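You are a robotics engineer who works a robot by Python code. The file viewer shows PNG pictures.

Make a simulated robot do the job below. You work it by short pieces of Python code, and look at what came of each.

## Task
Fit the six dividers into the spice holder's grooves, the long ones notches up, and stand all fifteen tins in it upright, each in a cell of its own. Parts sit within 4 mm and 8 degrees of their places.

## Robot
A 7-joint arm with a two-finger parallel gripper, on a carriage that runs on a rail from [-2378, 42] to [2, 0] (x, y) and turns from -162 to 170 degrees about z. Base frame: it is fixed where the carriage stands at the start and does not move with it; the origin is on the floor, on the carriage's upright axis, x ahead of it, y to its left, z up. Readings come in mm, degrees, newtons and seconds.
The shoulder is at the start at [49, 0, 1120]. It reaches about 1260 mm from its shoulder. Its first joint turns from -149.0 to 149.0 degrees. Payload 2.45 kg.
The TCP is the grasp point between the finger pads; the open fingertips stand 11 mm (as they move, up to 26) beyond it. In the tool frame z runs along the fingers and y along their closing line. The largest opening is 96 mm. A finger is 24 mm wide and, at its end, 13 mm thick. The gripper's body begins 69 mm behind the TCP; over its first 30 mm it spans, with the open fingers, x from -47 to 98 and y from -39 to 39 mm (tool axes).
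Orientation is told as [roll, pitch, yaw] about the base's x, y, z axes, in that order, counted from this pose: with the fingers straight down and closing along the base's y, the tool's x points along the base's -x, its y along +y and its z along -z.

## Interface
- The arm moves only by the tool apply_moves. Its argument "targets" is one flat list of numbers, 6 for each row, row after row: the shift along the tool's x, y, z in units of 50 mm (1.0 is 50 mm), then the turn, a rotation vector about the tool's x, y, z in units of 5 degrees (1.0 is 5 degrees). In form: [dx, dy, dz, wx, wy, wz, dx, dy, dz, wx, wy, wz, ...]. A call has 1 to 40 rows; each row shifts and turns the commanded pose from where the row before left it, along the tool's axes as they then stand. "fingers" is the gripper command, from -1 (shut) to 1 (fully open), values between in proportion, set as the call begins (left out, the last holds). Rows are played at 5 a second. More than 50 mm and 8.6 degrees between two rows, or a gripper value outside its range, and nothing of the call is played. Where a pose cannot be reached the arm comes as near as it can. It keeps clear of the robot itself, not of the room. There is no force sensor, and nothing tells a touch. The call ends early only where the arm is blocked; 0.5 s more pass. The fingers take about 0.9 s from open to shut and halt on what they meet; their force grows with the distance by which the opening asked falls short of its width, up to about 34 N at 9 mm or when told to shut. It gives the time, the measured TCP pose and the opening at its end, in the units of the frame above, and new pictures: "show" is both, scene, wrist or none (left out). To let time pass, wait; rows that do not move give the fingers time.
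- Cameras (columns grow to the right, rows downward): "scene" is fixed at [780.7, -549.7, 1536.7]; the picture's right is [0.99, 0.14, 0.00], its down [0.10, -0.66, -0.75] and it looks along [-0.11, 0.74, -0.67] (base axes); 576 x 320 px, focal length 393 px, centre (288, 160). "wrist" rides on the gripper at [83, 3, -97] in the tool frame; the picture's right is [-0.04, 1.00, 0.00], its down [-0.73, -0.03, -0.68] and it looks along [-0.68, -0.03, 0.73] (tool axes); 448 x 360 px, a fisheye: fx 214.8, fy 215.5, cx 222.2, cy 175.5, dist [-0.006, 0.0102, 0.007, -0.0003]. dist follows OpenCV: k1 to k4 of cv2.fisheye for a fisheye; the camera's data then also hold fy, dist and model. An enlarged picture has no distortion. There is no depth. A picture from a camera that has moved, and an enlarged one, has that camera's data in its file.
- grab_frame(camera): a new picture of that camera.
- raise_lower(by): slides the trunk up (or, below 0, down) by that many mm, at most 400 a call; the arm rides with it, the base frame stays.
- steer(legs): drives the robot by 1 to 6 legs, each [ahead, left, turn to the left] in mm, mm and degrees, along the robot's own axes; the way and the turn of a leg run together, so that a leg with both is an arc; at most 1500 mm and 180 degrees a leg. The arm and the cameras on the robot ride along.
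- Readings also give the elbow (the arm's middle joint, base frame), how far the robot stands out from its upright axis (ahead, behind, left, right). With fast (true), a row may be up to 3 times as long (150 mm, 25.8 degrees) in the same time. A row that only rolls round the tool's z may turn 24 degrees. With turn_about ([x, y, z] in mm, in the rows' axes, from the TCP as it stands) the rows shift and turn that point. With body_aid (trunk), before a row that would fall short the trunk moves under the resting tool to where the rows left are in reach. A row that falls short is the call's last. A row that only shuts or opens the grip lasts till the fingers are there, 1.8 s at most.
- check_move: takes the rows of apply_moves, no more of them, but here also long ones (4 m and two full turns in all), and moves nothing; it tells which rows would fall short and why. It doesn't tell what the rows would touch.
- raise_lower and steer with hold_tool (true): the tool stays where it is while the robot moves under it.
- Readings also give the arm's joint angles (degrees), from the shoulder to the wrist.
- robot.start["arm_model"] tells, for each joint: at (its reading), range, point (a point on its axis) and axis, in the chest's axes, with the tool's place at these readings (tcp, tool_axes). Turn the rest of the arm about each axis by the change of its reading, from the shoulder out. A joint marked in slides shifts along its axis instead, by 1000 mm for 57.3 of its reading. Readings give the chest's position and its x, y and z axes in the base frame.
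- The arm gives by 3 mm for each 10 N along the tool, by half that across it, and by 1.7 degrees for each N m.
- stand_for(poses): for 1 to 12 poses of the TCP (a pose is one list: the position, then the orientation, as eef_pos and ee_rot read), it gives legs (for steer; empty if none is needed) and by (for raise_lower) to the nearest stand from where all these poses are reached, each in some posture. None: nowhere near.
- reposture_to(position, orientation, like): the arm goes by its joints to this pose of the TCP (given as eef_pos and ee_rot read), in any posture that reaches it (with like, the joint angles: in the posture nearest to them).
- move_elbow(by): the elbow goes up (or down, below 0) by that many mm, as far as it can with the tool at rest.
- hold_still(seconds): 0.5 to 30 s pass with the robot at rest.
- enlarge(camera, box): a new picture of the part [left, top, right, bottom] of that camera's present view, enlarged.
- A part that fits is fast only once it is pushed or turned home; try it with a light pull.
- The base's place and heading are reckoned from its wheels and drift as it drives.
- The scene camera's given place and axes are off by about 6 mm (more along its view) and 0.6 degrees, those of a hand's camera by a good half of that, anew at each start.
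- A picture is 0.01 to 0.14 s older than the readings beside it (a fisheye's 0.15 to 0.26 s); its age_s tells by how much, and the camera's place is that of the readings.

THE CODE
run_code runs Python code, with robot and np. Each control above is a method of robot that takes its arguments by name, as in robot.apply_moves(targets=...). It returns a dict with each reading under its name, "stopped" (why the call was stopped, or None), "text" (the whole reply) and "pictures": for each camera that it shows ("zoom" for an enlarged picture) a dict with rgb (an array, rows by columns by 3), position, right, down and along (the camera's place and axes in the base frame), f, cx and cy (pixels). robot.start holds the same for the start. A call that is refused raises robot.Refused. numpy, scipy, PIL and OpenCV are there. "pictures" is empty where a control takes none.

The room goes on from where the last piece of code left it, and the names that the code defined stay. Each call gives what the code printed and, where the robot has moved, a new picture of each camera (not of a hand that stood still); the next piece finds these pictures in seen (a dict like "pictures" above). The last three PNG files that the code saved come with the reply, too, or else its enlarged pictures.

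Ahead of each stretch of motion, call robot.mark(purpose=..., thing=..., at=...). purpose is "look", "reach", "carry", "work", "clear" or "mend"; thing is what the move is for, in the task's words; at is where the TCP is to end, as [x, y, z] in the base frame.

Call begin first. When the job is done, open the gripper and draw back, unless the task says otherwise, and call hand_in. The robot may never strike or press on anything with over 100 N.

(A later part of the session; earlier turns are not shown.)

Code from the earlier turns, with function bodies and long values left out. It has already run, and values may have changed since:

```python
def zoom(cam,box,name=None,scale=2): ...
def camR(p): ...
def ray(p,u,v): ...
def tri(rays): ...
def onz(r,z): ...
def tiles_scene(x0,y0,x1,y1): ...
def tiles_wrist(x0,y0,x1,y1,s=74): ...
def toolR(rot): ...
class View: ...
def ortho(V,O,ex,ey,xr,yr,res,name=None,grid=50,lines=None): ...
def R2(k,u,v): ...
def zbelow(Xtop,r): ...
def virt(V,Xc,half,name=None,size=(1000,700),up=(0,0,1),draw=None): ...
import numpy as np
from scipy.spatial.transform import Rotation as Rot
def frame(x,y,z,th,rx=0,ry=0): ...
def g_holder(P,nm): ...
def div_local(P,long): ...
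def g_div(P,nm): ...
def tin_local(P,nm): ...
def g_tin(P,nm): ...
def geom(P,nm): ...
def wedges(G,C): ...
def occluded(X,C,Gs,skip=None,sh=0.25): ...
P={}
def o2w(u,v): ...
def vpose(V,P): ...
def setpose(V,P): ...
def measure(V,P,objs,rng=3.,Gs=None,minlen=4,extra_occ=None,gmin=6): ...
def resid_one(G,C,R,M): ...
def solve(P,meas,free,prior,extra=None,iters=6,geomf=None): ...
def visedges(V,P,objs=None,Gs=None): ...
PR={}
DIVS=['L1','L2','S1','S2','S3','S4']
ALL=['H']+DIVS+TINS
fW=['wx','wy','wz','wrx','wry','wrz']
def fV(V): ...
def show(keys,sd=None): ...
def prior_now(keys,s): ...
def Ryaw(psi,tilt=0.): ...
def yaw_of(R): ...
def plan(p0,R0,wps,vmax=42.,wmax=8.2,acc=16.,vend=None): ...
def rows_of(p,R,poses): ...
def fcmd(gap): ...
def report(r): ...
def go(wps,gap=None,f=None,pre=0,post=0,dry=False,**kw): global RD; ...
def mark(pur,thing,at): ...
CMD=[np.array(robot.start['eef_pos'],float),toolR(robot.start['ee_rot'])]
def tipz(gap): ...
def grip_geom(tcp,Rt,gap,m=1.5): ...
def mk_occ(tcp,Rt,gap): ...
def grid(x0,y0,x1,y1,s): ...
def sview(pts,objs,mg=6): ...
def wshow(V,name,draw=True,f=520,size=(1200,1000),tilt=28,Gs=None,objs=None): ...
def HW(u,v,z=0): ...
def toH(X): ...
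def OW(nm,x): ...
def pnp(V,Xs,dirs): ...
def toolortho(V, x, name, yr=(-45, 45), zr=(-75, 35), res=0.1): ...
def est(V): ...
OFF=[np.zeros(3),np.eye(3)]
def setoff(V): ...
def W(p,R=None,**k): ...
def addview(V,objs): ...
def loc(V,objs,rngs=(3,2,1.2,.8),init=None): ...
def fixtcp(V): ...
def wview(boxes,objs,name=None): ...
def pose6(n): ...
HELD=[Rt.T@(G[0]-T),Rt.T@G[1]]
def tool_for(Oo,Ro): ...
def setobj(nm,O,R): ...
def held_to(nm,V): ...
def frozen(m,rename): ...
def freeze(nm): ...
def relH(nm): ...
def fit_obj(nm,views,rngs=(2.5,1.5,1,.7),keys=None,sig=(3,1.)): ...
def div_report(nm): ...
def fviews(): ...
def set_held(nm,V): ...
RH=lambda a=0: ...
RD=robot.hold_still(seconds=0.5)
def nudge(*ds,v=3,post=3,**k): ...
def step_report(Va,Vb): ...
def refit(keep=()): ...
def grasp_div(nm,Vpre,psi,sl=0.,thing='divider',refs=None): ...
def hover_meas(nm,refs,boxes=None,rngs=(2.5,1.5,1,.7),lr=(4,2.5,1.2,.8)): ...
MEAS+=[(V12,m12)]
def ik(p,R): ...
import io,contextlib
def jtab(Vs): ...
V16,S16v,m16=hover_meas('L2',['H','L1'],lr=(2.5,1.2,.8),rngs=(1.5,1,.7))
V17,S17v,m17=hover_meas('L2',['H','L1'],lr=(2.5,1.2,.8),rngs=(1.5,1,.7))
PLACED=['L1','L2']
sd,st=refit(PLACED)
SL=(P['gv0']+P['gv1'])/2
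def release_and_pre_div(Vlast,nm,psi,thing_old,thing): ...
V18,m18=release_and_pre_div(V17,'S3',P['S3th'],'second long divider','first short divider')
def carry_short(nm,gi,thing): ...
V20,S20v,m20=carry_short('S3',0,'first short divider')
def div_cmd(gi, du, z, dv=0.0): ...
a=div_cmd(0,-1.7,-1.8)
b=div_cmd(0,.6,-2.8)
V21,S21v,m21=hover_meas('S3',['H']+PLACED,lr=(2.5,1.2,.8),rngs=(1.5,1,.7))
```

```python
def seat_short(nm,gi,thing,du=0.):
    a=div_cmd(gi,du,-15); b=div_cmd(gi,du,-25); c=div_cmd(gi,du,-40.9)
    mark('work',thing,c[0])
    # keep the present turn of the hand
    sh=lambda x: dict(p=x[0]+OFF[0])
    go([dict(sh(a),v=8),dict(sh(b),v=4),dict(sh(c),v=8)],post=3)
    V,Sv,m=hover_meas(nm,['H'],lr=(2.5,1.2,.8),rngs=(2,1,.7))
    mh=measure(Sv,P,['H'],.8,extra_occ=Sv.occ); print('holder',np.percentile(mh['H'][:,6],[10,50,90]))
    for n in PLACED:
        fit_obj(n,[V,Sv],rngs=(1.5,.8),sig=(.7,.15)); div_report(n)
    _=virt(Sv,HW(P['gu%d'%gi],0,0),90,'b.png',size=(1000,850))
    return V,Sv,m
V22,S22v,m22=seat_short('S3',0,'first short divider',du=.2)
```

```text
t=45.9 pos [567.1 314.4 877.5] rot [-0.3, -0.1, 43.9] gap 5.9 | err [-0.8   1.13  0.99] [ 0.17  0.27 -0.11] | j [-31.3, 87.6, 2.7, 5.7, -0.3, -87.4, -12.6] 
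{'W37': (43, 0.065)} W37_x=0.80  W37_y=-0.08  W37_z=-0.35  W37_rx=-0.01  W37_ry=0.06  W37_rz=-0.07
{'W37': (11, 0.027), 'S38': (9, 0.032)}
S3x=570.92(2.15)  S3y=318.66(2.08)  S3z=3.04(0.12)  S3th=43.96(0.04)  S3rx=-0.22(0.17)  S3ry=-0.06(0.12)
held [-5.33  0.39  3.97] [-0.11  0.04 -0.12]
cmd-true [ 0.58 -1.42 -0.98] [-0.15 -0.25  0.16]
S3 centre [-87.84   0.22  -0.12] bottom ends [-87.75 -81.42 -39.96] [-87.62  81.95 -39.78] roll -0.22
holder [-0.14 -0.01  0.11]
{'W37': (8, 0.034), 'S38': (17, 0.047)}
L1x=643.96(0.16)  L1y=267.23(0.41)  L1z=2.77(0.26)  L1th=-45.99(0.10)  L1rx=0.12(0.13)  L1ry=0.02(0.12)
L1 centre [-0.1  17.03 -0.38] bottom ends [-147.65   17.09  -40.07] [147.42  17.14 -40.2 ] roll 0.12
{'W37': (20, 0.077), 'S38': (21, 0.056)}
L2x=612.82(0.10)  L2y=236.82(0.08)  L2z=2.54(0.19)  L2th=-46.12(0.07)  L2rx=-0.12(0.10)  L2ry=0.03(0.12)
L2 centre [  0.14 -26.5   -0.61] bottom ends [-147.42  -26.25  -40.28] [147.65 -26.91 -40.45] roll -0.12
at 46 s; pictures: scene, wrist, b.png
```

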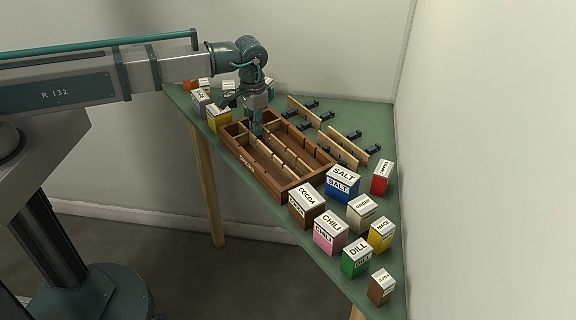

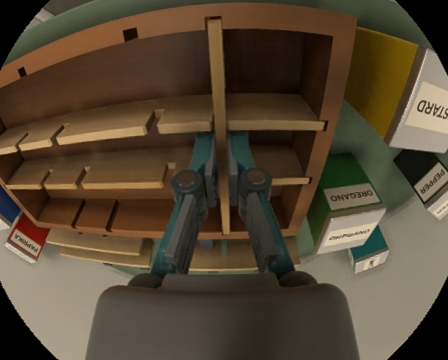

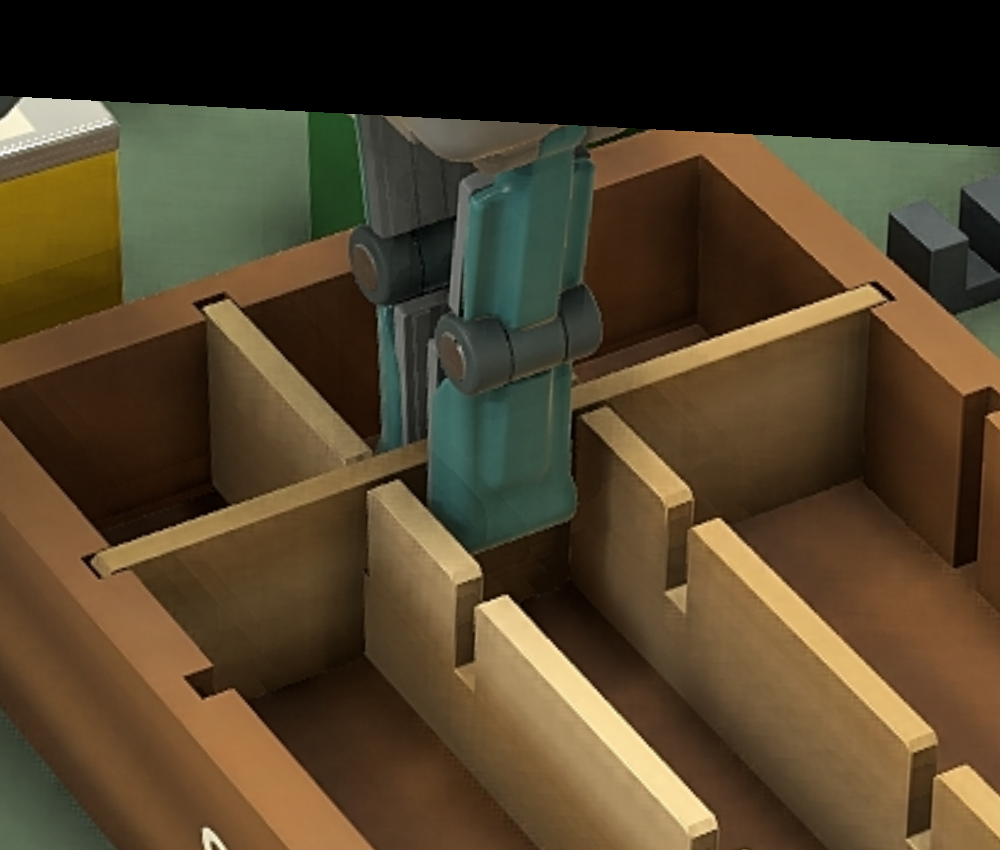

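```python
PLACED=['L1','L2','S3']
MEAS.append((V20,measure(V20,P,['H','S4','S1','S2','oregano','mustard'],.8,extra_occ=V20.occ)))
MEAS.append((V18,measure(V18,P,['H','S4','thyme','oregano','mustard'],1.,extra_occ=V18.occ)))
for V in (V18,V20):
    for k in 'xyz': PR[V.name+'_'+k]=(0,1.)
sd,st=refit(PLACED); print(st); show(fW+['hx','hy','hz','hth'],sd); show(fV(V18)+fV(V20))
OFF[0]=np.array([-.7,-.3,0]); OFF[1]=Rot.from_rotvec(np.radians([0,0,.1])).as_matrix()
V23,m23=release_and_pre_div(V22,'S4',P['S4th'],'first short divider','second short divider')
```

```text
{'S0': (484, 0.058), 'W0': (264, 0.082), 'W1': (173, 0.043), 'W2': (91, 0.043), 'W3': (161, 0.042), 'W11': (57, 0.04), 'W15': (43, 0.025), 'W17': (112, 0.05), 'W19': (84, 0.037), 'W27': (33, 0.051), 'W33': (92, 0.056), 'W31': (51, 0.052)}
wx=-4.60(0.39)  wy=1.27(0.10)  wz=0.28(1.78)  wrx=-0.08(0.04)  wry=-0.19(0.08)  wrz=0.15(0.08)  hx=631.89(0.37)  hy=254.81(0.36)  hz=873.77(1.79)  hth=-46.01(0.10)
W31_x=0.72  W31_y=2.65  W31_z=0.00  W31_rx=0.08  W31_ry=0.06  W31_rz=-0.01  W33_x=-0.32  W33_y=-0.24  W33_z=0.39  W33_rx=-0.11  W33_ry=0.13  W33_rz=0.06
t=46.7 pos [568.3 315.3 876.4] rot [-0.3, -0.1, 43.9] gap 24.1 | err [ 0.4   2.03 -0.11] [ 0.17  0.27 -0.11] | j [-31.3, 87.5, 2.7, 5.6, -0.3, -87.3, -12.6] 
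t=50.6 pos [683.5 448.1 909.2] rot [-0.1, -0.1, -46.2] gap 24.1 | err [-0.16 -0.82 -2.41] [-0.14  0.   -0.27] | j [-35.2, 90.5, 7.8, 10.4, -0.1, -90.6, 81.4] 
{'W39': (123, 0.123)} W39_x=-2.19  W39_y=-0.78  W39_z=0.05  W39_rx=0.11  W39_ry=-0.03  W39_rz=-0.02
cmd-true [ 0.11 -0.32  1.44] [ 0.02 -0.    0.22]
{'W39': (24, 0.065)}
S4x=687.84(0.35)  S4y=445.60(0.36)  S4th=-46.03(0.04)
at 51 s; pictures: scene, wrist, a.png
```

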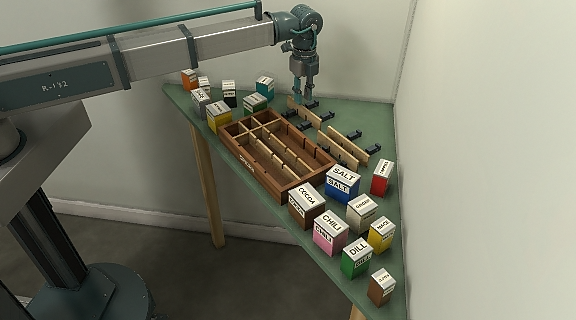

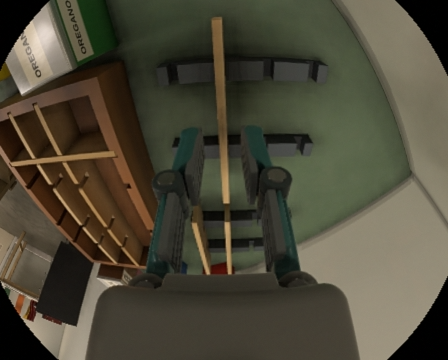

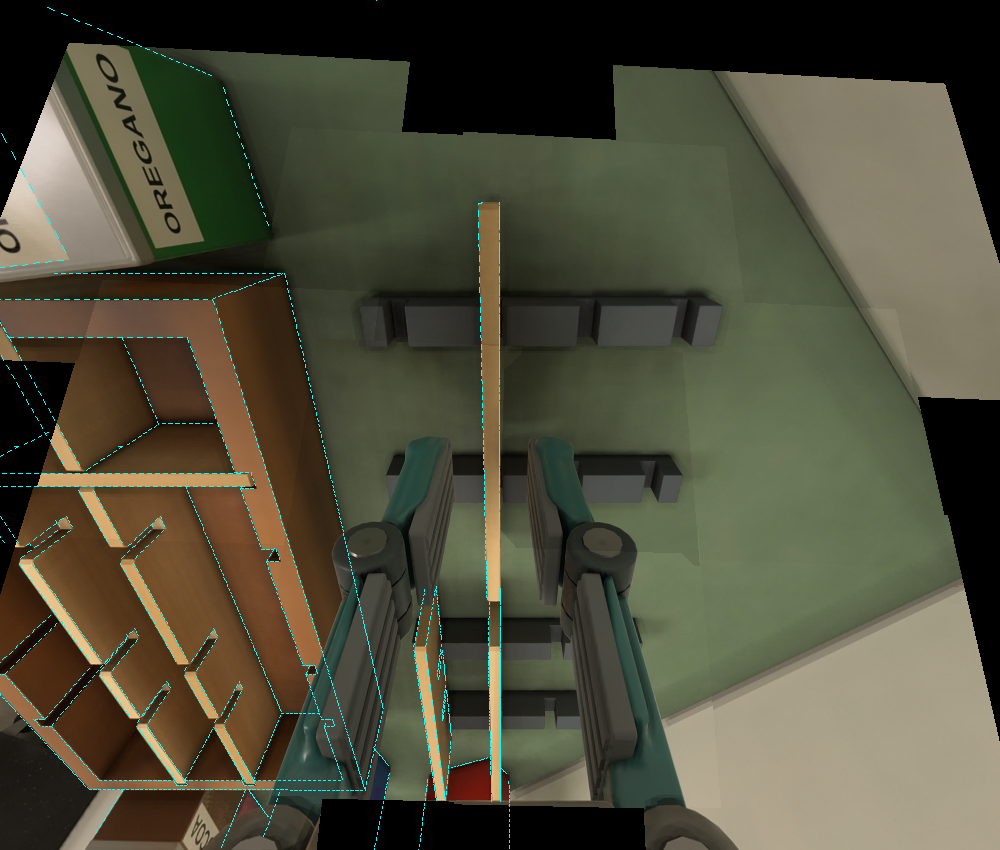

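```python
V24,m24=grasp_div('S4',V23,P['S4th'],sl=SL,thing='second short divider',refs=['H','S1','S2','S3','L1','L2','oregano'])
HELD[1]=Rot.from_rotvec(np.radians([-.15,0,0])).as_matrix()@np.round(HELD[1]); HELD[0][1]=.4
V25,S25v,m25=carry_short('S4',1,'second short divider'); print(P['gu1'])
```

```text
t=51.9 pos [685.7 447.1 876.6] rot [0.0, -0.1, -46.1] gap 24.1 | err [ 1.24 -1.8   1.55] [-0.1  -0.07 -0.29] | j [-35.1, 88.0, 7.8, 10.5, -0.1, -88.0, 81.2] 
t=52.8 pos [685.7 447.1 876.5] rot [0.0, -0.1, -46.1] gap 5.9 | err [ 1.24 -1.8   1.45] [-0.1  -0.07 -0.29] | j [-35.1, 88.0, 7.8, 10.5, -0.1, -88.0, 81.2] 
{'W40': (27, 0.052)} W40_x=-0.24  W40_y=0.35  W40_z=-0.37  W40_rx=0.42  W40_ry=0.12  W40_rz=-0.17
cmd-true [-0.82  0.29 -0.76] [-0.26 -0.2   0.53]
before closing [-3.97 -0.23  5.18] [ 0.06 -0.34 -0.31]
[595.12 287.18 924.95] 43.99211651924971
t=56.9 pos [593.8 285.9 925.4] rot [-0.3, 0.0, 43.9] gap 5.9 | err [-0.62 -1.28  0.45] [-0.11 -0.1  -0.24] | j [-27.8, 92.1, 3.3, 5.7, -0.2, -92.1, -16.0] 
{'W41': (109, 0.042)} W41_x=0.64  W41_y=-0.22  W41_z=-0.16  W41_rx=0.02  W41_ry=0.09  W41_rz=0.03
{'W41': (14, 0.028), 'S42': (16, 0.261)}
S4x=596.41(0.10)  S4y=289.25(0.10)  S4z=48.71(0.15)  S4th=43.89(0.04)  S4rx=-0.38(0.12)  S4ry=-1.13(0.14)
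held [-3.45  0.46  6.8 ] [ 0.18 -1.21 -0.02]
cmd-true [ 0.19  0.63 -1.16] [ 0.1  -0.02  0.28]
S4 centre [-49.42  -1.6   45.54] bottom ends [-49.3  -82.45   4.21] [-49.01  80.81   7.43] roll -0.38
-49.21755224638242
at 57 s; pictures: scene, wrist, a.png, b.png
```

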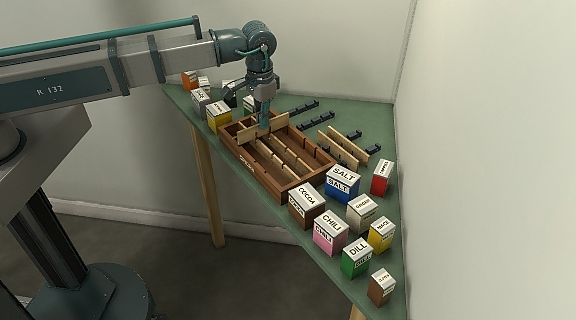

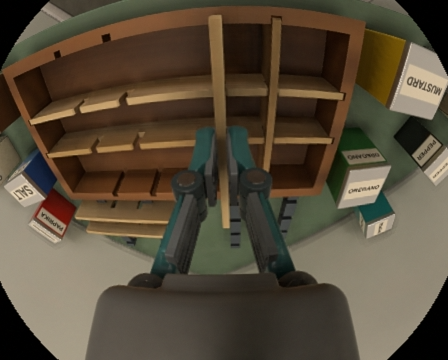

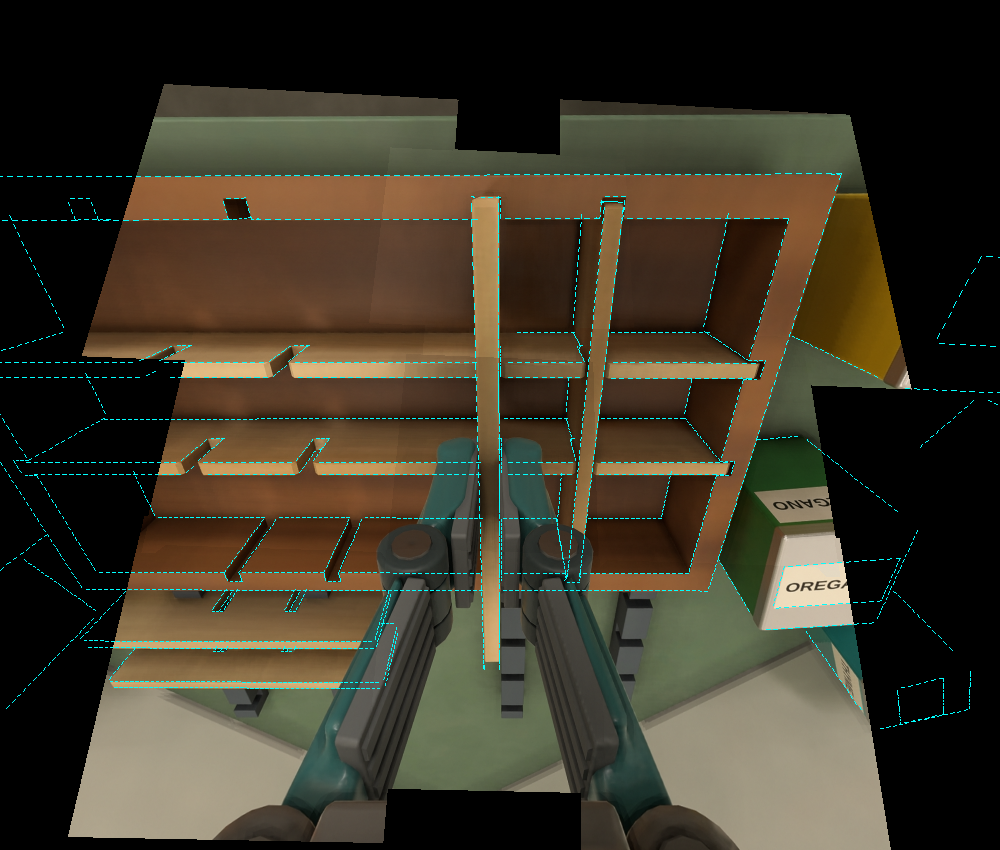

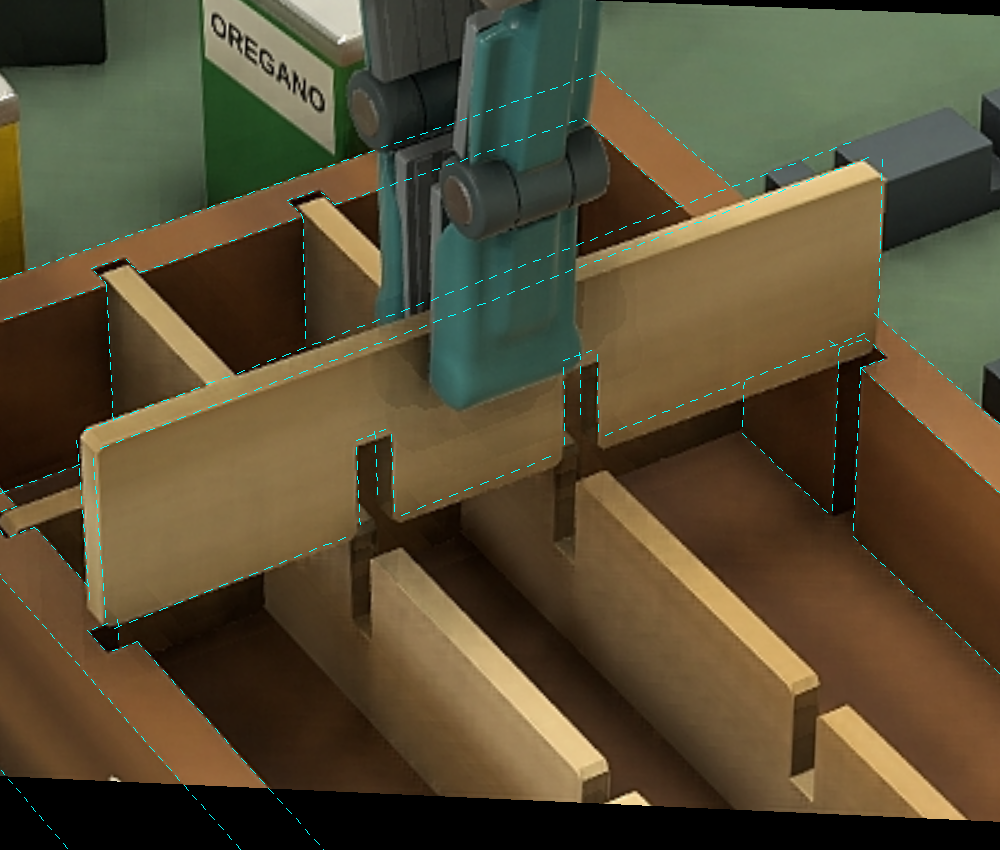

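```python
def score(nm,views,rng=.7):
    s=0
    for V in views:
        m=measure(V,P,[nm],rng,extra_occ=V.occ)
        if nm in m: s+=np.exp(-(m[nm][:,6]/.3)**2).sum()
    return s
def fit_multi(nm,views,seeds,rngs=(2,1.2,.7)):
    base={k:P[k] for k in pose6(nm)}; best=None
    for sdv in seeds:
        P.update(base)
        for k,a in sdv.items():
            if k=='s':
                d=geom(P,nm)[1][:,0]*a; P[nm+'x']+=d[0]; P[nm+'y']+=d[1]
            elif k=='w':
                d=geom(P,nm)[1][:,1]*a; P[nm+'x']+=d[0]; P[nm+'y']+=d[1]
            else: P[nm+k]+=a
        with contextlib.redirect_stdout(io.StringIO()): fit_obj(nm,views,rngs=rngs)
        s=score(nm,views)
        if best is None or s>best[0]+.5: best=(s,{k:P[k] for k in pose6(nm)})
        print(round(s,1),end=' ')
    P.update(best[1]); fit_obj(nm,views,rngs=(.7,))
fit_multi('S4',[V25,S25v],[{},dict(z=-2.5,ry=1.7),dict(z=-2.5,ry=1.2),dict(z=-3,ry=2.2)]); set_held('S4',V25); div_report('S4')
_=virt(S25v,HW(P['gu1'],0,15),90,'b.png',size=(1000,850),draw=visedges(S25v,P,['S4','H']))
```

```text
21.0 32.3 32.3 32.3 {'W41': (13, 0.013), 'S42': (21, 0.045)}
S4x=597.01(0.09)  S4y=289.73(0.09)  S4z=46.59(0.09)  S4th=43.85(0.04)  S4rx=-0.32(0.11)  S4ry=0.78(0.10)
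held [-4.22  0.41  8.92] [0.11 0.7  0.01]
S4 centre [-49.36  -0.84  43.42] bottom ends [-49.34 -83.02   4.81] [-48.93  80.25   2.58] roll -0.32
at 57 s; pictures: b.png
```

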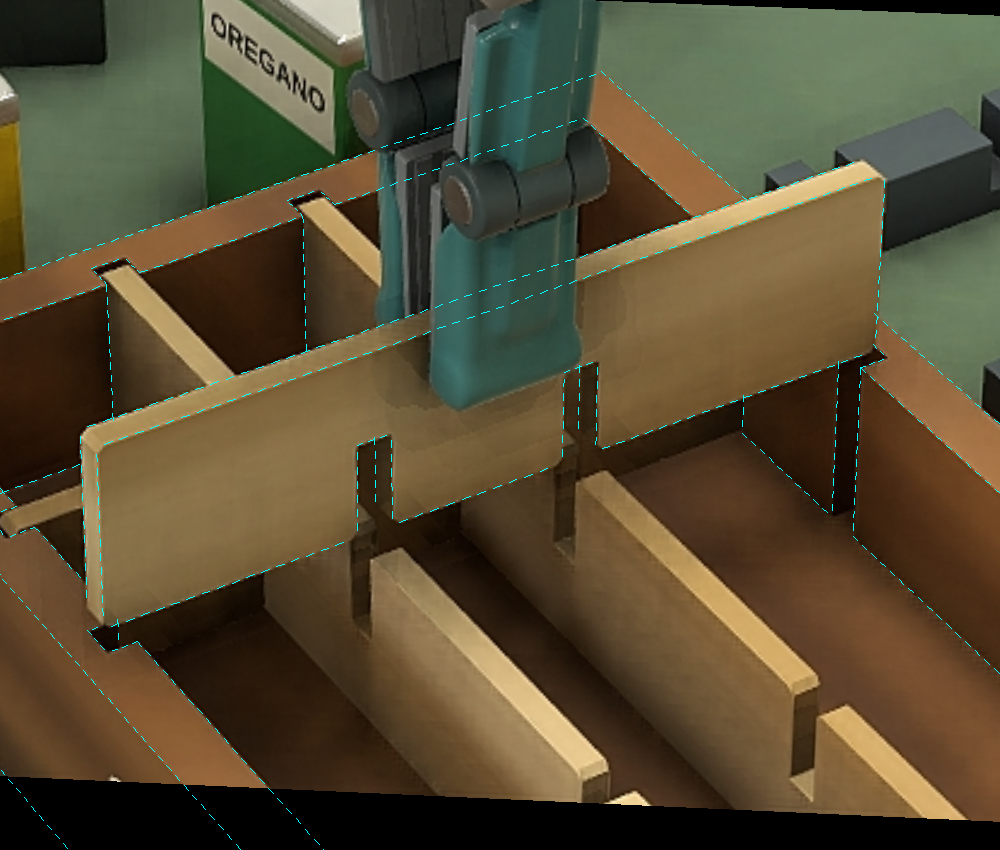

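```python
nudge((-.1,1.1,-3.2),(0,0,-3.3),v=2,post=3)
def hover_meas(nm,refs,boxes=None,rngs=(2.5,1.5,1,.7),lr=(3,2,1.2,.8),seeds=None):
    V=wview(boxes or grid(90,0,360,270,95),ALL)
    T0=V.cmd[0]-OFF[0]
    for k,a in zip(fV(V),list((T0-V.tcp)*.5)+[0,0,0]): P[k]=a
    held_to(nm,V)
    m=loc(V,refs,rngs=lr); held_to(nm,V)
    G=geom(P,nm); B=G[3].reshape(-1,3); lo,hi=B.min(0),B.max(0)
    Sv=sview([G[0]+G[1]@np.array([a,b,c]) for a in (lo[0],hi[0]) for b in (lo[1],hi[1]) for c in (lo[2]-8,hi[2])],ALL)
    if seeds: fit_multi(nm,[V,Sv],seeds)
    else: fit_obj(nm,[V,Sv],rngs=rngs)
    set_held(nm,V); setoff(V)
    if nm in DIVS: div_report(nm)
    return V,Sv,m
V26,S26v,m26=hover_meas('S4',['H']+PLACED,lr=(2.5,1.2,.8),seeds=[{},dict(z=1.5),dict(ry=-.7),dict(ry=.7)]); step_report(V25,V26)
_=virt(S26v,HW(P['gu1'],0,15),90,'b.png',size=(1000,850),draw=visedges(S26v,P,['S4']))
```

```text
t=58.4 pos [594.5 287.9 918.9] rot [-0.4, 0.0, 43.9] gap 5.9 | err [-0.64 -0.11  0.45] [-0.18 -0.17 -0.24] | j [-27.9, 91.4, 3.3, 5.7, -0.3, -91.4, -16.0] 
{'W43': (103, 0.049)} W43_x=1.06  W43_y=-0.58  W43_z=-0.59  W43_rx=-0.07  W43_ry=0.08  W43_rz=0.08
31.7 32.7 32.7 31.7 {'W43': (14, 0.013), 'S44': (20, 0.043)}
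S4x=597.11(0.10)  S4y=290.61(0.10)  S4z=39.23(0.09)  S4th=43.91(0.04)  S4rx=-0.39(0.10)  S4ry=0.73(0.10)
held [-4.07  0.41  8.82] [ 0.12  0.66 -0.02]
cmd-true [ 0.69  0.48 -0.21] [0.14 0.03 0.26]
S4 centre [-49.91  -0.15  36.07] bottom ends [-49.76 -82.3   -2.61] [-49.52  80.97  -4.7 ] roll -0.39
cmd step [-0.1  1.1 -6.5] [0. 0. 0.] true step [-0.56  0.84 -7.45] [ 0.01 -0.07  0.02]
at 58 s; pictures: scene, wrist, b.png
```

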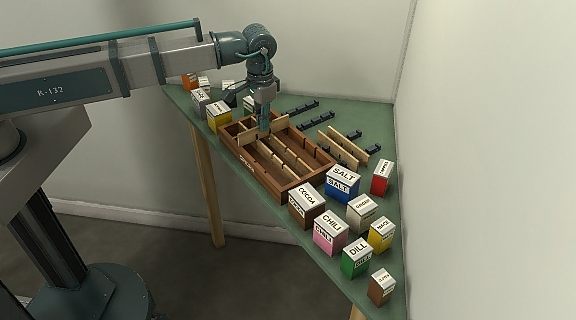

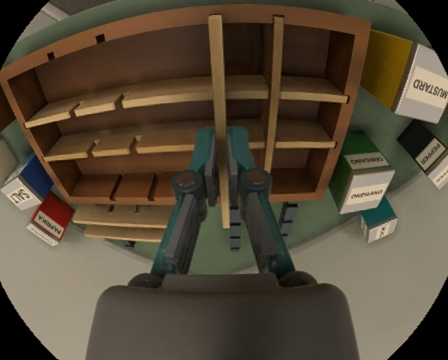

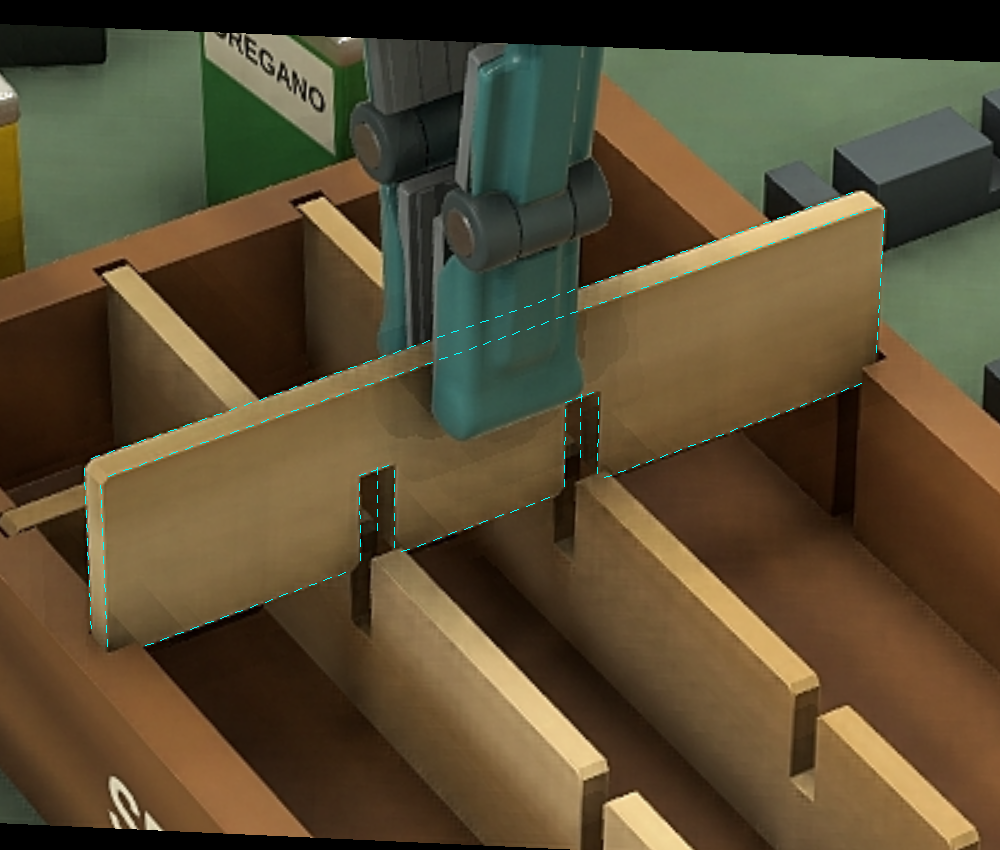

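```python
def seat_short(nm,gi,thing,du=0.):
    a=div_cmd(gi,du,-15); b=div_cmd(gi,du,-25); c=div_cmd(gi,du,-40.9)
    mark('work',thing,c[0])
    go([W(*a,v=8),W(*b,v=4),W(*c,v=8)],post=3)
    V,Sv,m=hover_meas(nm,['H'],lr=(2.5,1.2,.8),rngs=(2,1,.7))
    mh=measure(Sv,P,['H'],.8,extra_occ=Sv.occ); print('holder',np.percentile(mh['H'][:,6],[10,50,90]))
    _=virt(Sv,HW(P['gu%d'%gi],0,0),90,'b.png',size=(1000,850),draw=visedges(Sv,P,[nm]))
    return V,Sv,m
V27,S27v,m27=seat_short('S4',1,'second short divider')
```

```text
t=60.8 pos [596.  287.4 883.7] rot [0.4, -0.8, 44.0] gap 5.9 | err [ 0.3  -0.1   2.54] [ 0.16  0.06 -0.22] | j [-27.4, 88.1, 3.3, 5.6, 0.6, -87.4, -16.6] 
{'W45': (40, 0.056)} W45_x=0.05  W45_y=-0.56  W45_z=-0.14  W45_rx=-0.01  W45_ry=-0.01  W45_rz=0.10
{'W45': (12, 0.018), 'S46': (11, 0.025)}
S4x=597.84(0.23)  S4y=289.61(0.22)  S4z=3.15(0.11)  S4th=44.03(0.04)  S4rx=0.25(0.12)  S4ry=0.05(0.12)
held [-4.06  0.43  8.73] [ 0.18  0.74 -0.03]
cmd-true [ 0.51  1.13 -1.27] [-0.1  -0.16  0.23]
S4 centre [-48.69  -0.32  -0.02] bottom ends [-48.82 -82.   -39.67] [-48.92  81.28 -39.82] roll 0.25
holder [-0.18 -0.    0.1 ]
at 61 s; pictures: scene, wrist, b.png
```

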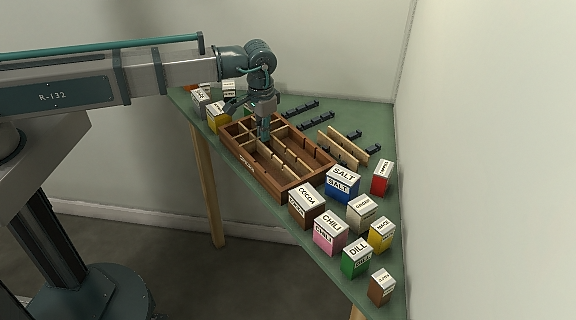

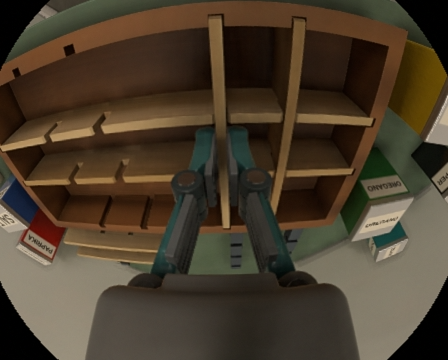

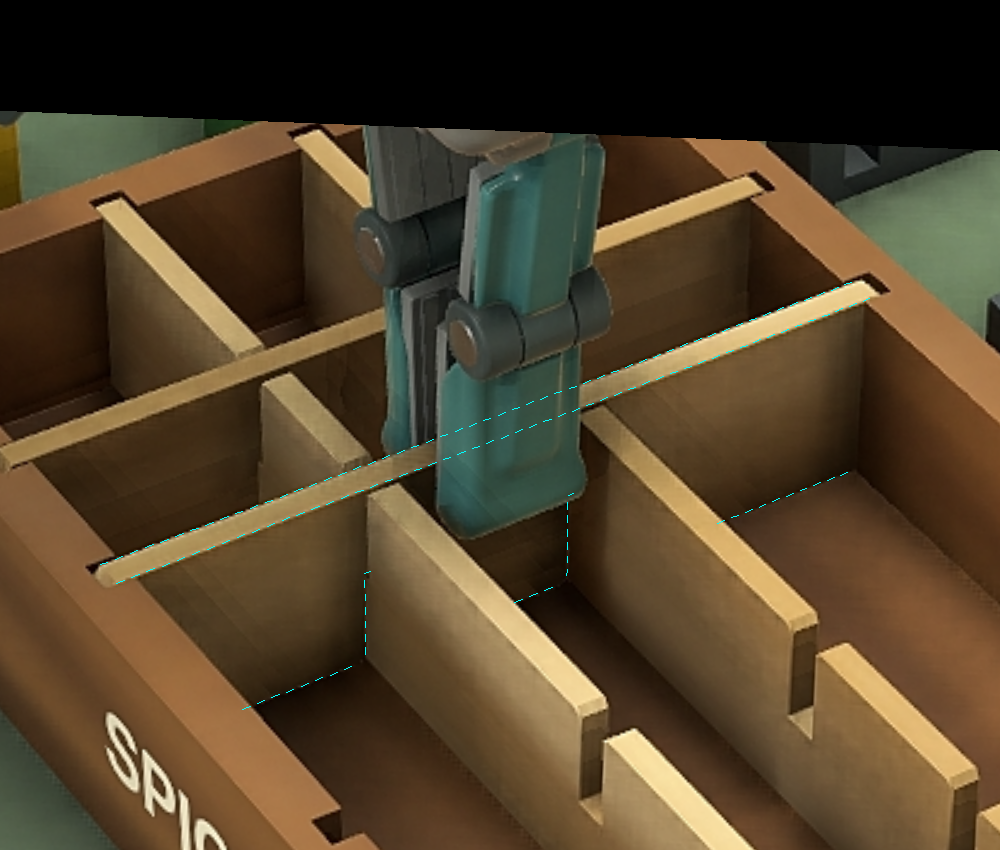

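```python
PLACED=['L1','L2','S3','S4']
OFF[0]=np.array([-.7,-.3,0]); OFF[1]=Rot.from_rotvec(np.radians([0,0,.22])).as_matrix()
V28,m28=release_and_pre_div(V27,'S2',P['S2th'],'second short divider','third short divider')
```

```text
t=61.5 pos [596.2 286.  881.3] rot [0.4, -0.8, 44.0] gap 23.9 | err [ 0.5  -1.5   0.14] [ 0.16  0.06 -0.22] | j [-27.4, 88.0, 3.2, 5.6, 0.6, -87.3, -16.6] 
t=65.2 pos [827.3 297.6 909. ] rot [0.2, -0.3, 134.2] gap 23.9 | err [ 0.01 -2.55 -2.61] [0.08 0.35 0.  ] | j [-20.9, 90.5, 9.6, 11.8, 0.2, -90.7, -113.3] 
{'W47': (118, 0.104)} W47_x=1.81  W47_y=0.88  W47_z=-0.05  W47_rx=0.20  W47_ry=-0.00  W47_rz=-0.00
cmd-true [-1.9   1.24  1.02] [-0.23 -0.31  0.05]
{'W47': (24, 0.046)}
S2x=824.53(0.35)  S2y=304.07(0.36)  S2th=133.91(0.04)
at 65 s; pictures: scene, wrist, a.png
```

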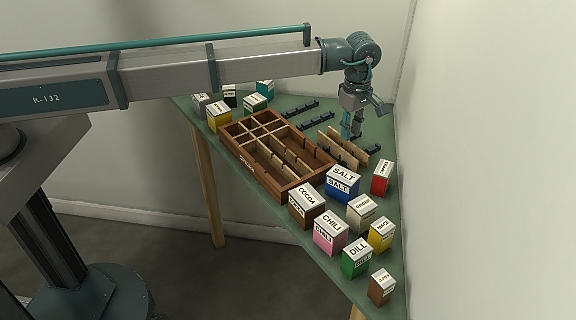

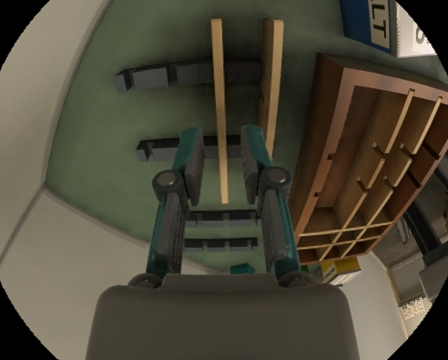

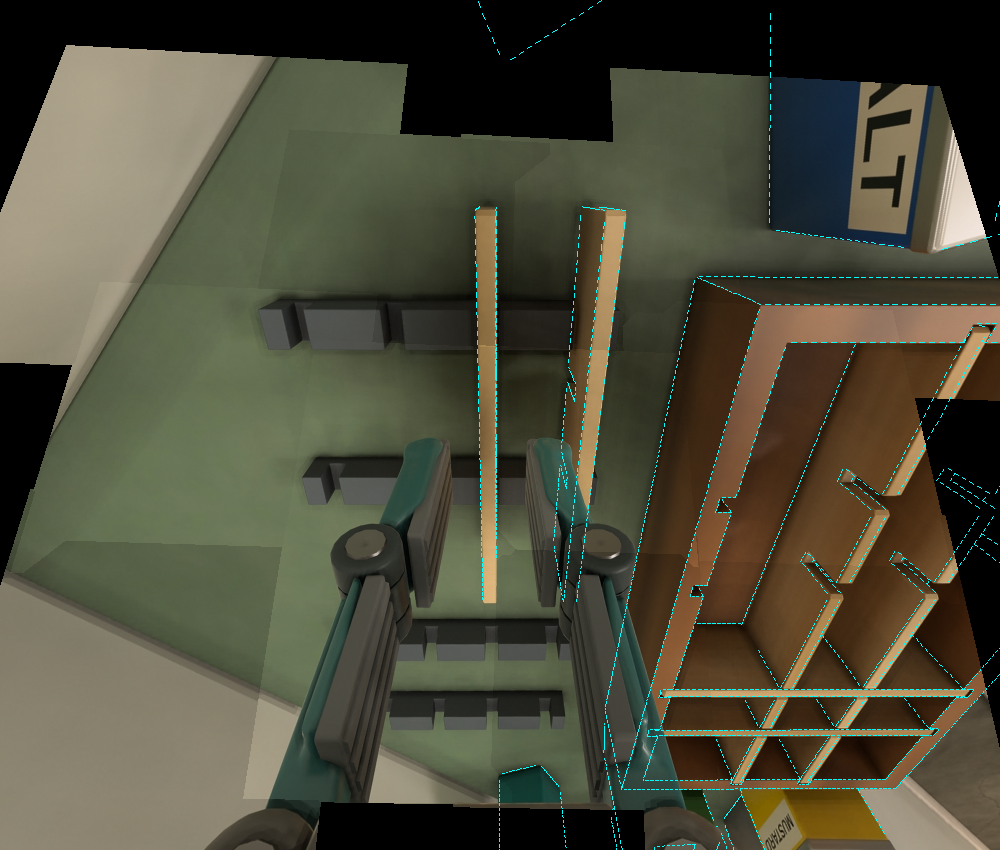

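```python
def carry_short(nm,gi,thing):
    assert 4<RD['finger_gap']<8
    freeze(nm)
    HELD[1]=Rot.from_rotvec(np.radians([0,0,0])).as_matrix()@np.round(HELD[1]); HELD[0][1]=.42
    T=CMD[0].copy()
    OFF[0]=np.array([0,.3,-.3]); OFF[1]=Rot.from_rotvec(np.radians([0,0,.22])).as_matrix()
    hov,Rh=tool_for(HW(P['gu%d'%gi],0,40+7),RH(90)); print(hov,yaw_of(Rh))
    zc=953
    w=[dict(p=T+[0,0,16],v=9),dict(p=[T[0],T[1],zc],blend=25,v=35),W([hov[0],hov[1],zc],Rh,blend=20),W(hov,Rh,v=15)]
    mark('carry',thing,hov)
    go(w,post=3)
    V,Sv,m=hover_meas(nm,['H']+PLACED,lr=(3,2,1.2,.8),seeds=[{},dict(z=-2),dict(z=-3,ry=1),dict(z=-3,ry=-1),dict(s=2),dict(s=-2)])
    _=wshow(V,'a.png',size=(1000,850),f=430); _=virt(Sv,HW(P['gu%d'%gi],0,15),90,'b.png',size=(1000,850),draw=visedges(Sv,P,[nm,'H']))
    return V,Sv,m
V29,m29=grasp_div('S2',V28,P['S2th'],sl=SL,thing='third short divider',refs=['H','S1','S3','S4','L1','L2','salt'])
V30,S30v,m30=carry_short('S2',2,'third short divider'); print(P['gu2'])
```

```text
t=66.4 pos [827.1 299.5 873.8] rot [0.1, 0.5, 134.2] gap 23.9 | err [ 0.99 -2.2  -0.82] [-0.2   0.04  0.24] | j [-21.1, 88.0, 9.6, 11.8, -0.4, -87.8, -113.0] 
t=67.2 pos [827.2 299.6 873.7] rot [-0.2, 0.5, 133.7] gap 5.9 | err [ 1.09 -2.1  -0.92] [ 0.   -0.18 -0.26] | j [-21.1, 88.0, 9.6, 11.8, -0.4, -87.8, -112.5] 
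{'W48': (37, 0.079)} W48_x=2.40  W48_y=0.24  W48_z=0.15  W48_rx=-0.06  W48_ry=-0.18  W48_rz=0.04
cmd-true [-1.98  2.01  0.84] [0.07 0.2  0.26]
before closing [-5.66 -0.44  3.12] [-0.16 -0.57 -0.21]
[648.31 229.65 923.89] 43.99211651924971
t=71.7 pos [649.4 231.4 923.6] rot [-0.3, -0.1, 44.5] gap 5.9 | err [1.09 1.45 0.01] [-0.14 -0.28  0.29] | j [-21.1, 91.8, 4.3, 6.2, -0.2, -91.7, -23.4] 
{'W49': (121, 0.147)} W49_x=0.33  W49_y=-1.25  W49_z=0.01  W49_rx=0.09  W49_ry=0.05  W49_rz=0.06
33.0 33.0 29.5 20.2 33.0 33.0 {'W49': (14, 0.014), 'S50': (20, 0.058)}
S2x=653.16(0.09)  S2y=233.96(0.09)  S2z=50.53(0.10)  S2th=44.45(0.03)  S2rx=-0.38(0.11)  S2ry=-0.36(0.10)
held [-5.47  0.47  2.78] [ 0.18 -0.4  -0.04]
cmd-true [-1.27  0.15 -0.33] [ 0.17  0.11 -0.2 ]
S2 centre [29.77  0.82 47.36] bottom ends [ 30.69 -80.56   7.12] [29.38 82.71  8.15] roll -0.38
29.078243115464897
at 72 s; pictures: scene, wrist, a.png, b.png
```

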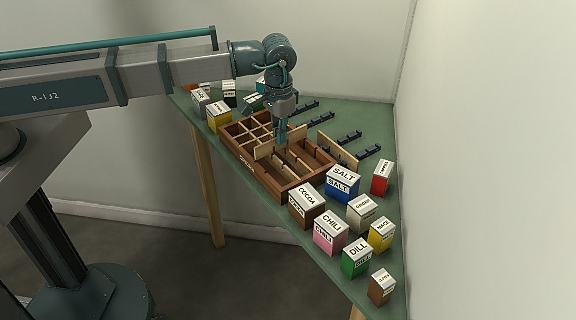

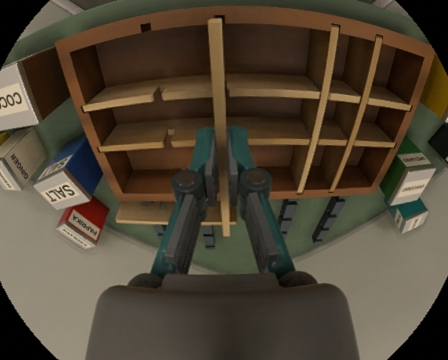

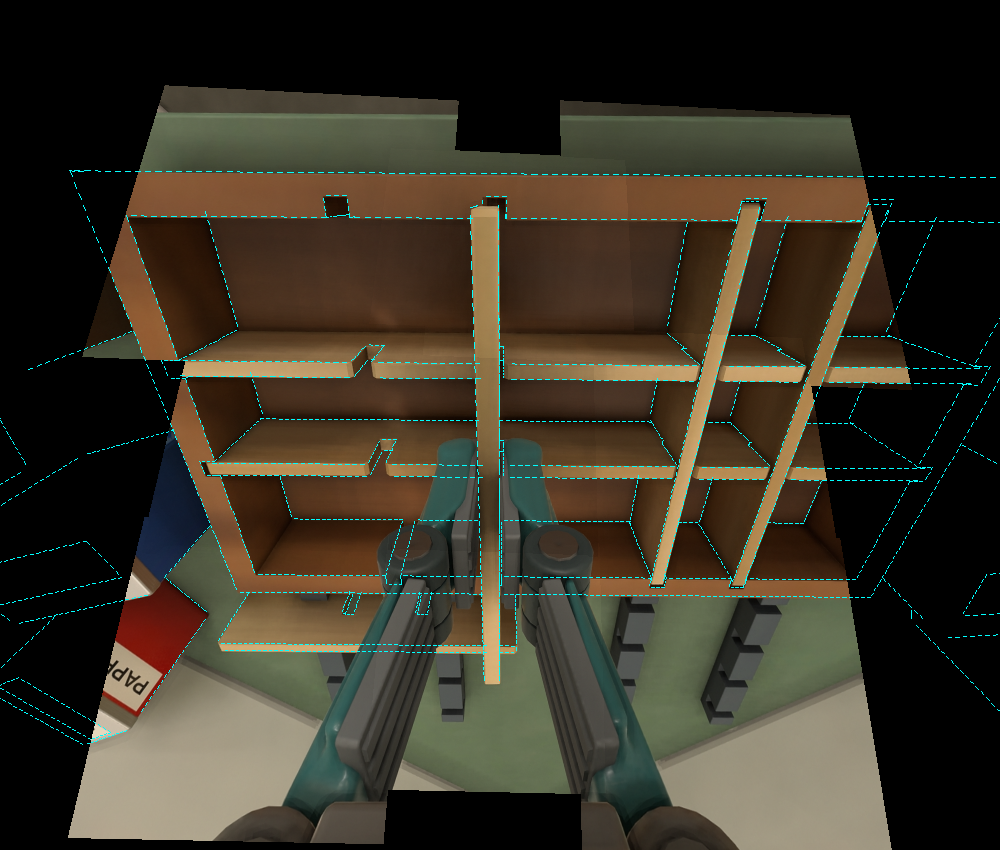

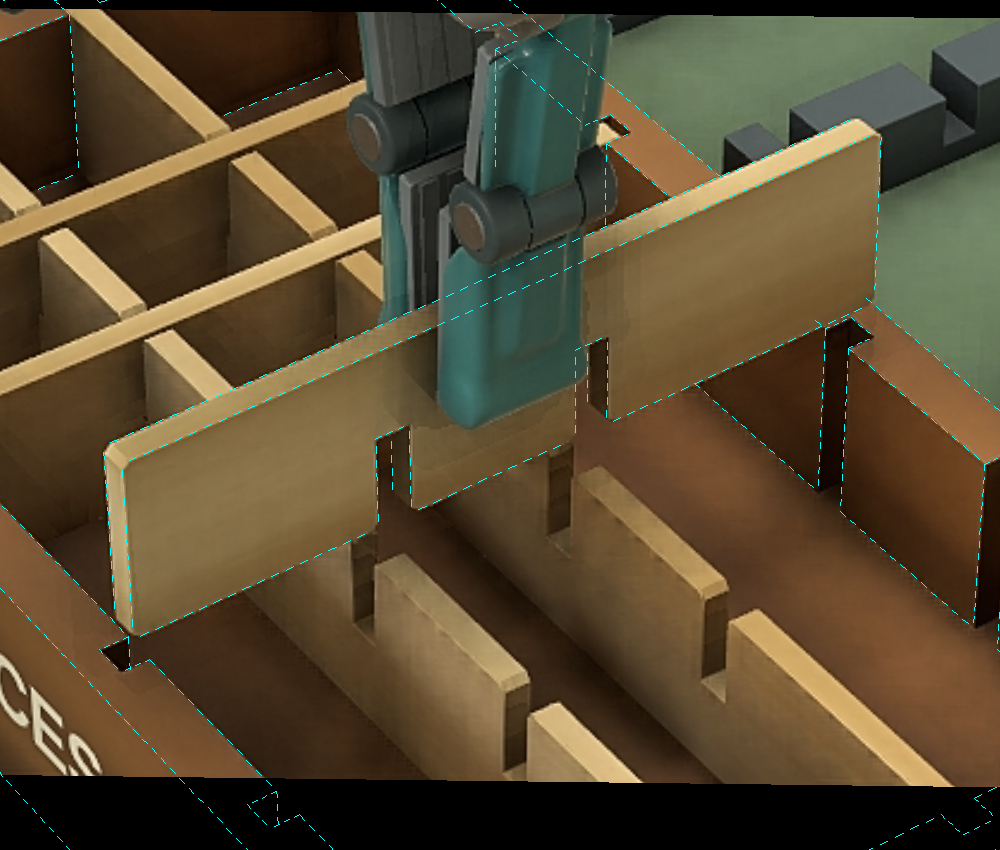

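```python
a=div_cmd(2,1.3,-1.8); b=div_cmd(2,-.7,-2.9)
go([W(*a,v=3),W(*b,v=1.3)],post=3)
V31,S31v,m31=hover_meas('S2',['H']+PLACED,lr=(2.5,1.2,.8),seeds=[{},dict(z=1.5),dict(ry=-.7),dict(ry=.7)]); step_report(V30,V31)
_=virt(S31v,HW(P['gu2'],0,15),90,'b.png',size=(1000,850),draw=visedges(S31v,P,['S2']))
```

```text
t=73.6 pos [647.3 230.3 912.3] rot [0.2, 0.3, 43.8] gap 5.9 | err [ 0.56 -0.12 -0.79] [-0.09 -0.17  0.04] | j [-21.0, 90.8, 4.2, 6.2, 0.1, -91.2, -22.8] 
{'W51': (105, 0.107)} W51_x=0.53  W51_y=-1.14  W51_z=-0.41  W51_rx=0.09  W51_ry=0.13  W51_rz=-0.01
33.6 33.6 33.7 33.6 {'W51': (15, 0.013), 'S52': (20, 0.053)}
S2x=651.27(0.09)  S2y=233.12(0.09)  S2z=39.58(0.10)  S2th=43.79(0.03)  S2rx=0.07(0.10)  S2ry=-0.15(0.10)
held [-5.37  0.45  2.56] [ 0.22 -0.41 -0.08]
cmd-true [-0.98  1.34  0.32] [-0.01  0.14  0.05]
S2 centre [29.06 -1.13 36.41] bottom ends [ 28.72 -82.66  -3.53] [29.3  80.62 -3.1 ] roll 0.07
cmd step [ -1.42  -0.81 -10.5 ] [-0.36  0.38 -0.46] true step [ -0.77  -1.84 -11.15] [-0.21  0.49 -0.7 ]
at 74 s; pictures: scene, wrist, b.png
```

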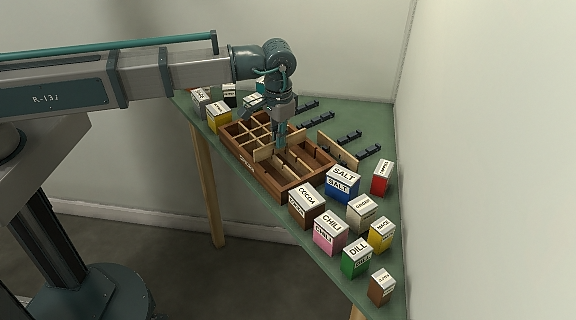

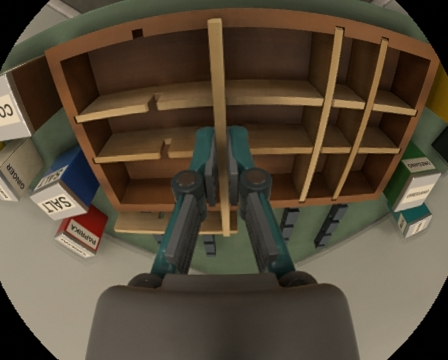

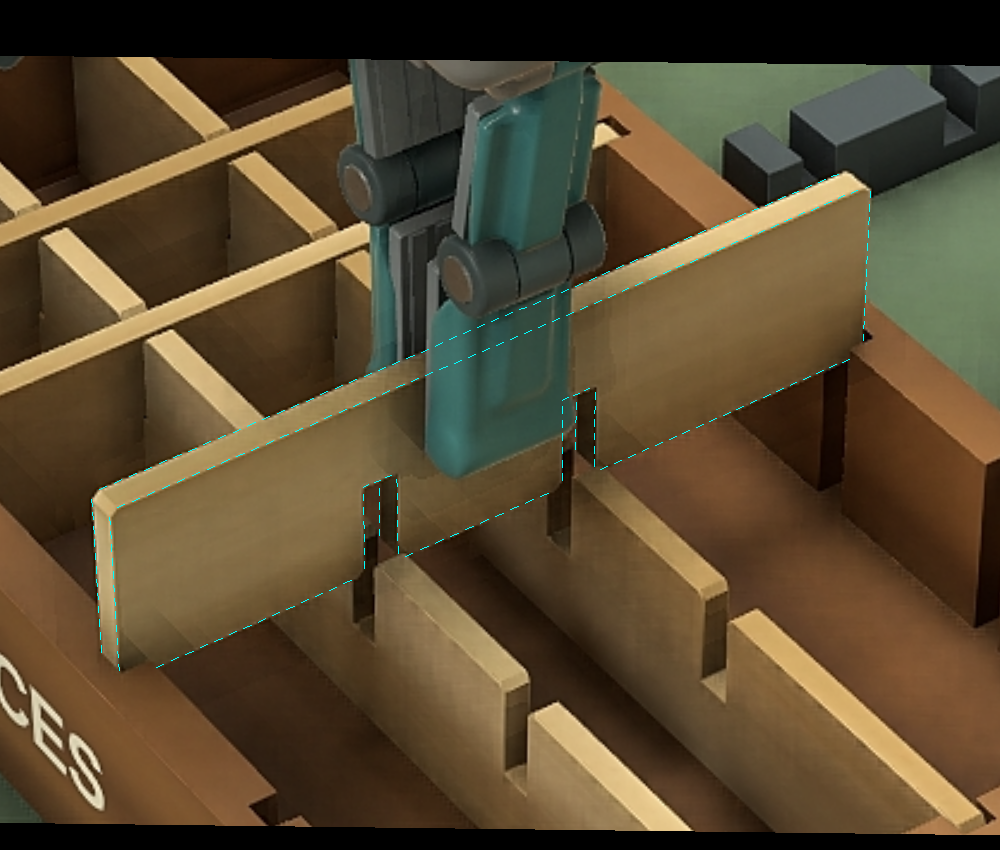

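```python
V32,S32v,m32=seat_short('S2',2,'third short divider')
```

```text
t=75.7 pos [647.9 230.1 877.4] rot [0.0, 0.2, 43.8] gap 5.9 | err [ 0.32 -1.08  1.88] [-0.   -0.44 -0.16] | j [-21.1, 87.6, 4.3, 6.2, -0.1, -87.9, -22.8] 
{'W53': (21, 0.037)} W53_x=0.55  W53_y=-1.59  W53_z=0.48  W53_rx=0.11  W53_ry=-0.01  W53_rz=0.01
{'W53': (19, 0.034), 'S54': (11, 0.05)}
S2x=650.98(0.26)  S2y=233.61(0.25)  S2z=3.02(0.11)  S2th=44.01(0.03)  S2rx=-0.28(0.09)  S2ry=-0.00(0.12)
held [-5.77  0.41  2.67] [ 0.27 -0.23 -0.14]
cmd-true [ 0.46  1.86 -0.8 ] [0.03 0.42 0.08]
S2 centre [28.51 -0.99 -0.14] bottom ends [ 28.73 -82.63 -39.87] [ 28.67  80.65 -39.87] roll -0.28
holder [-0.09  0.01  0.14]
at 76 s; pictures: scene, wrist, b.png
```

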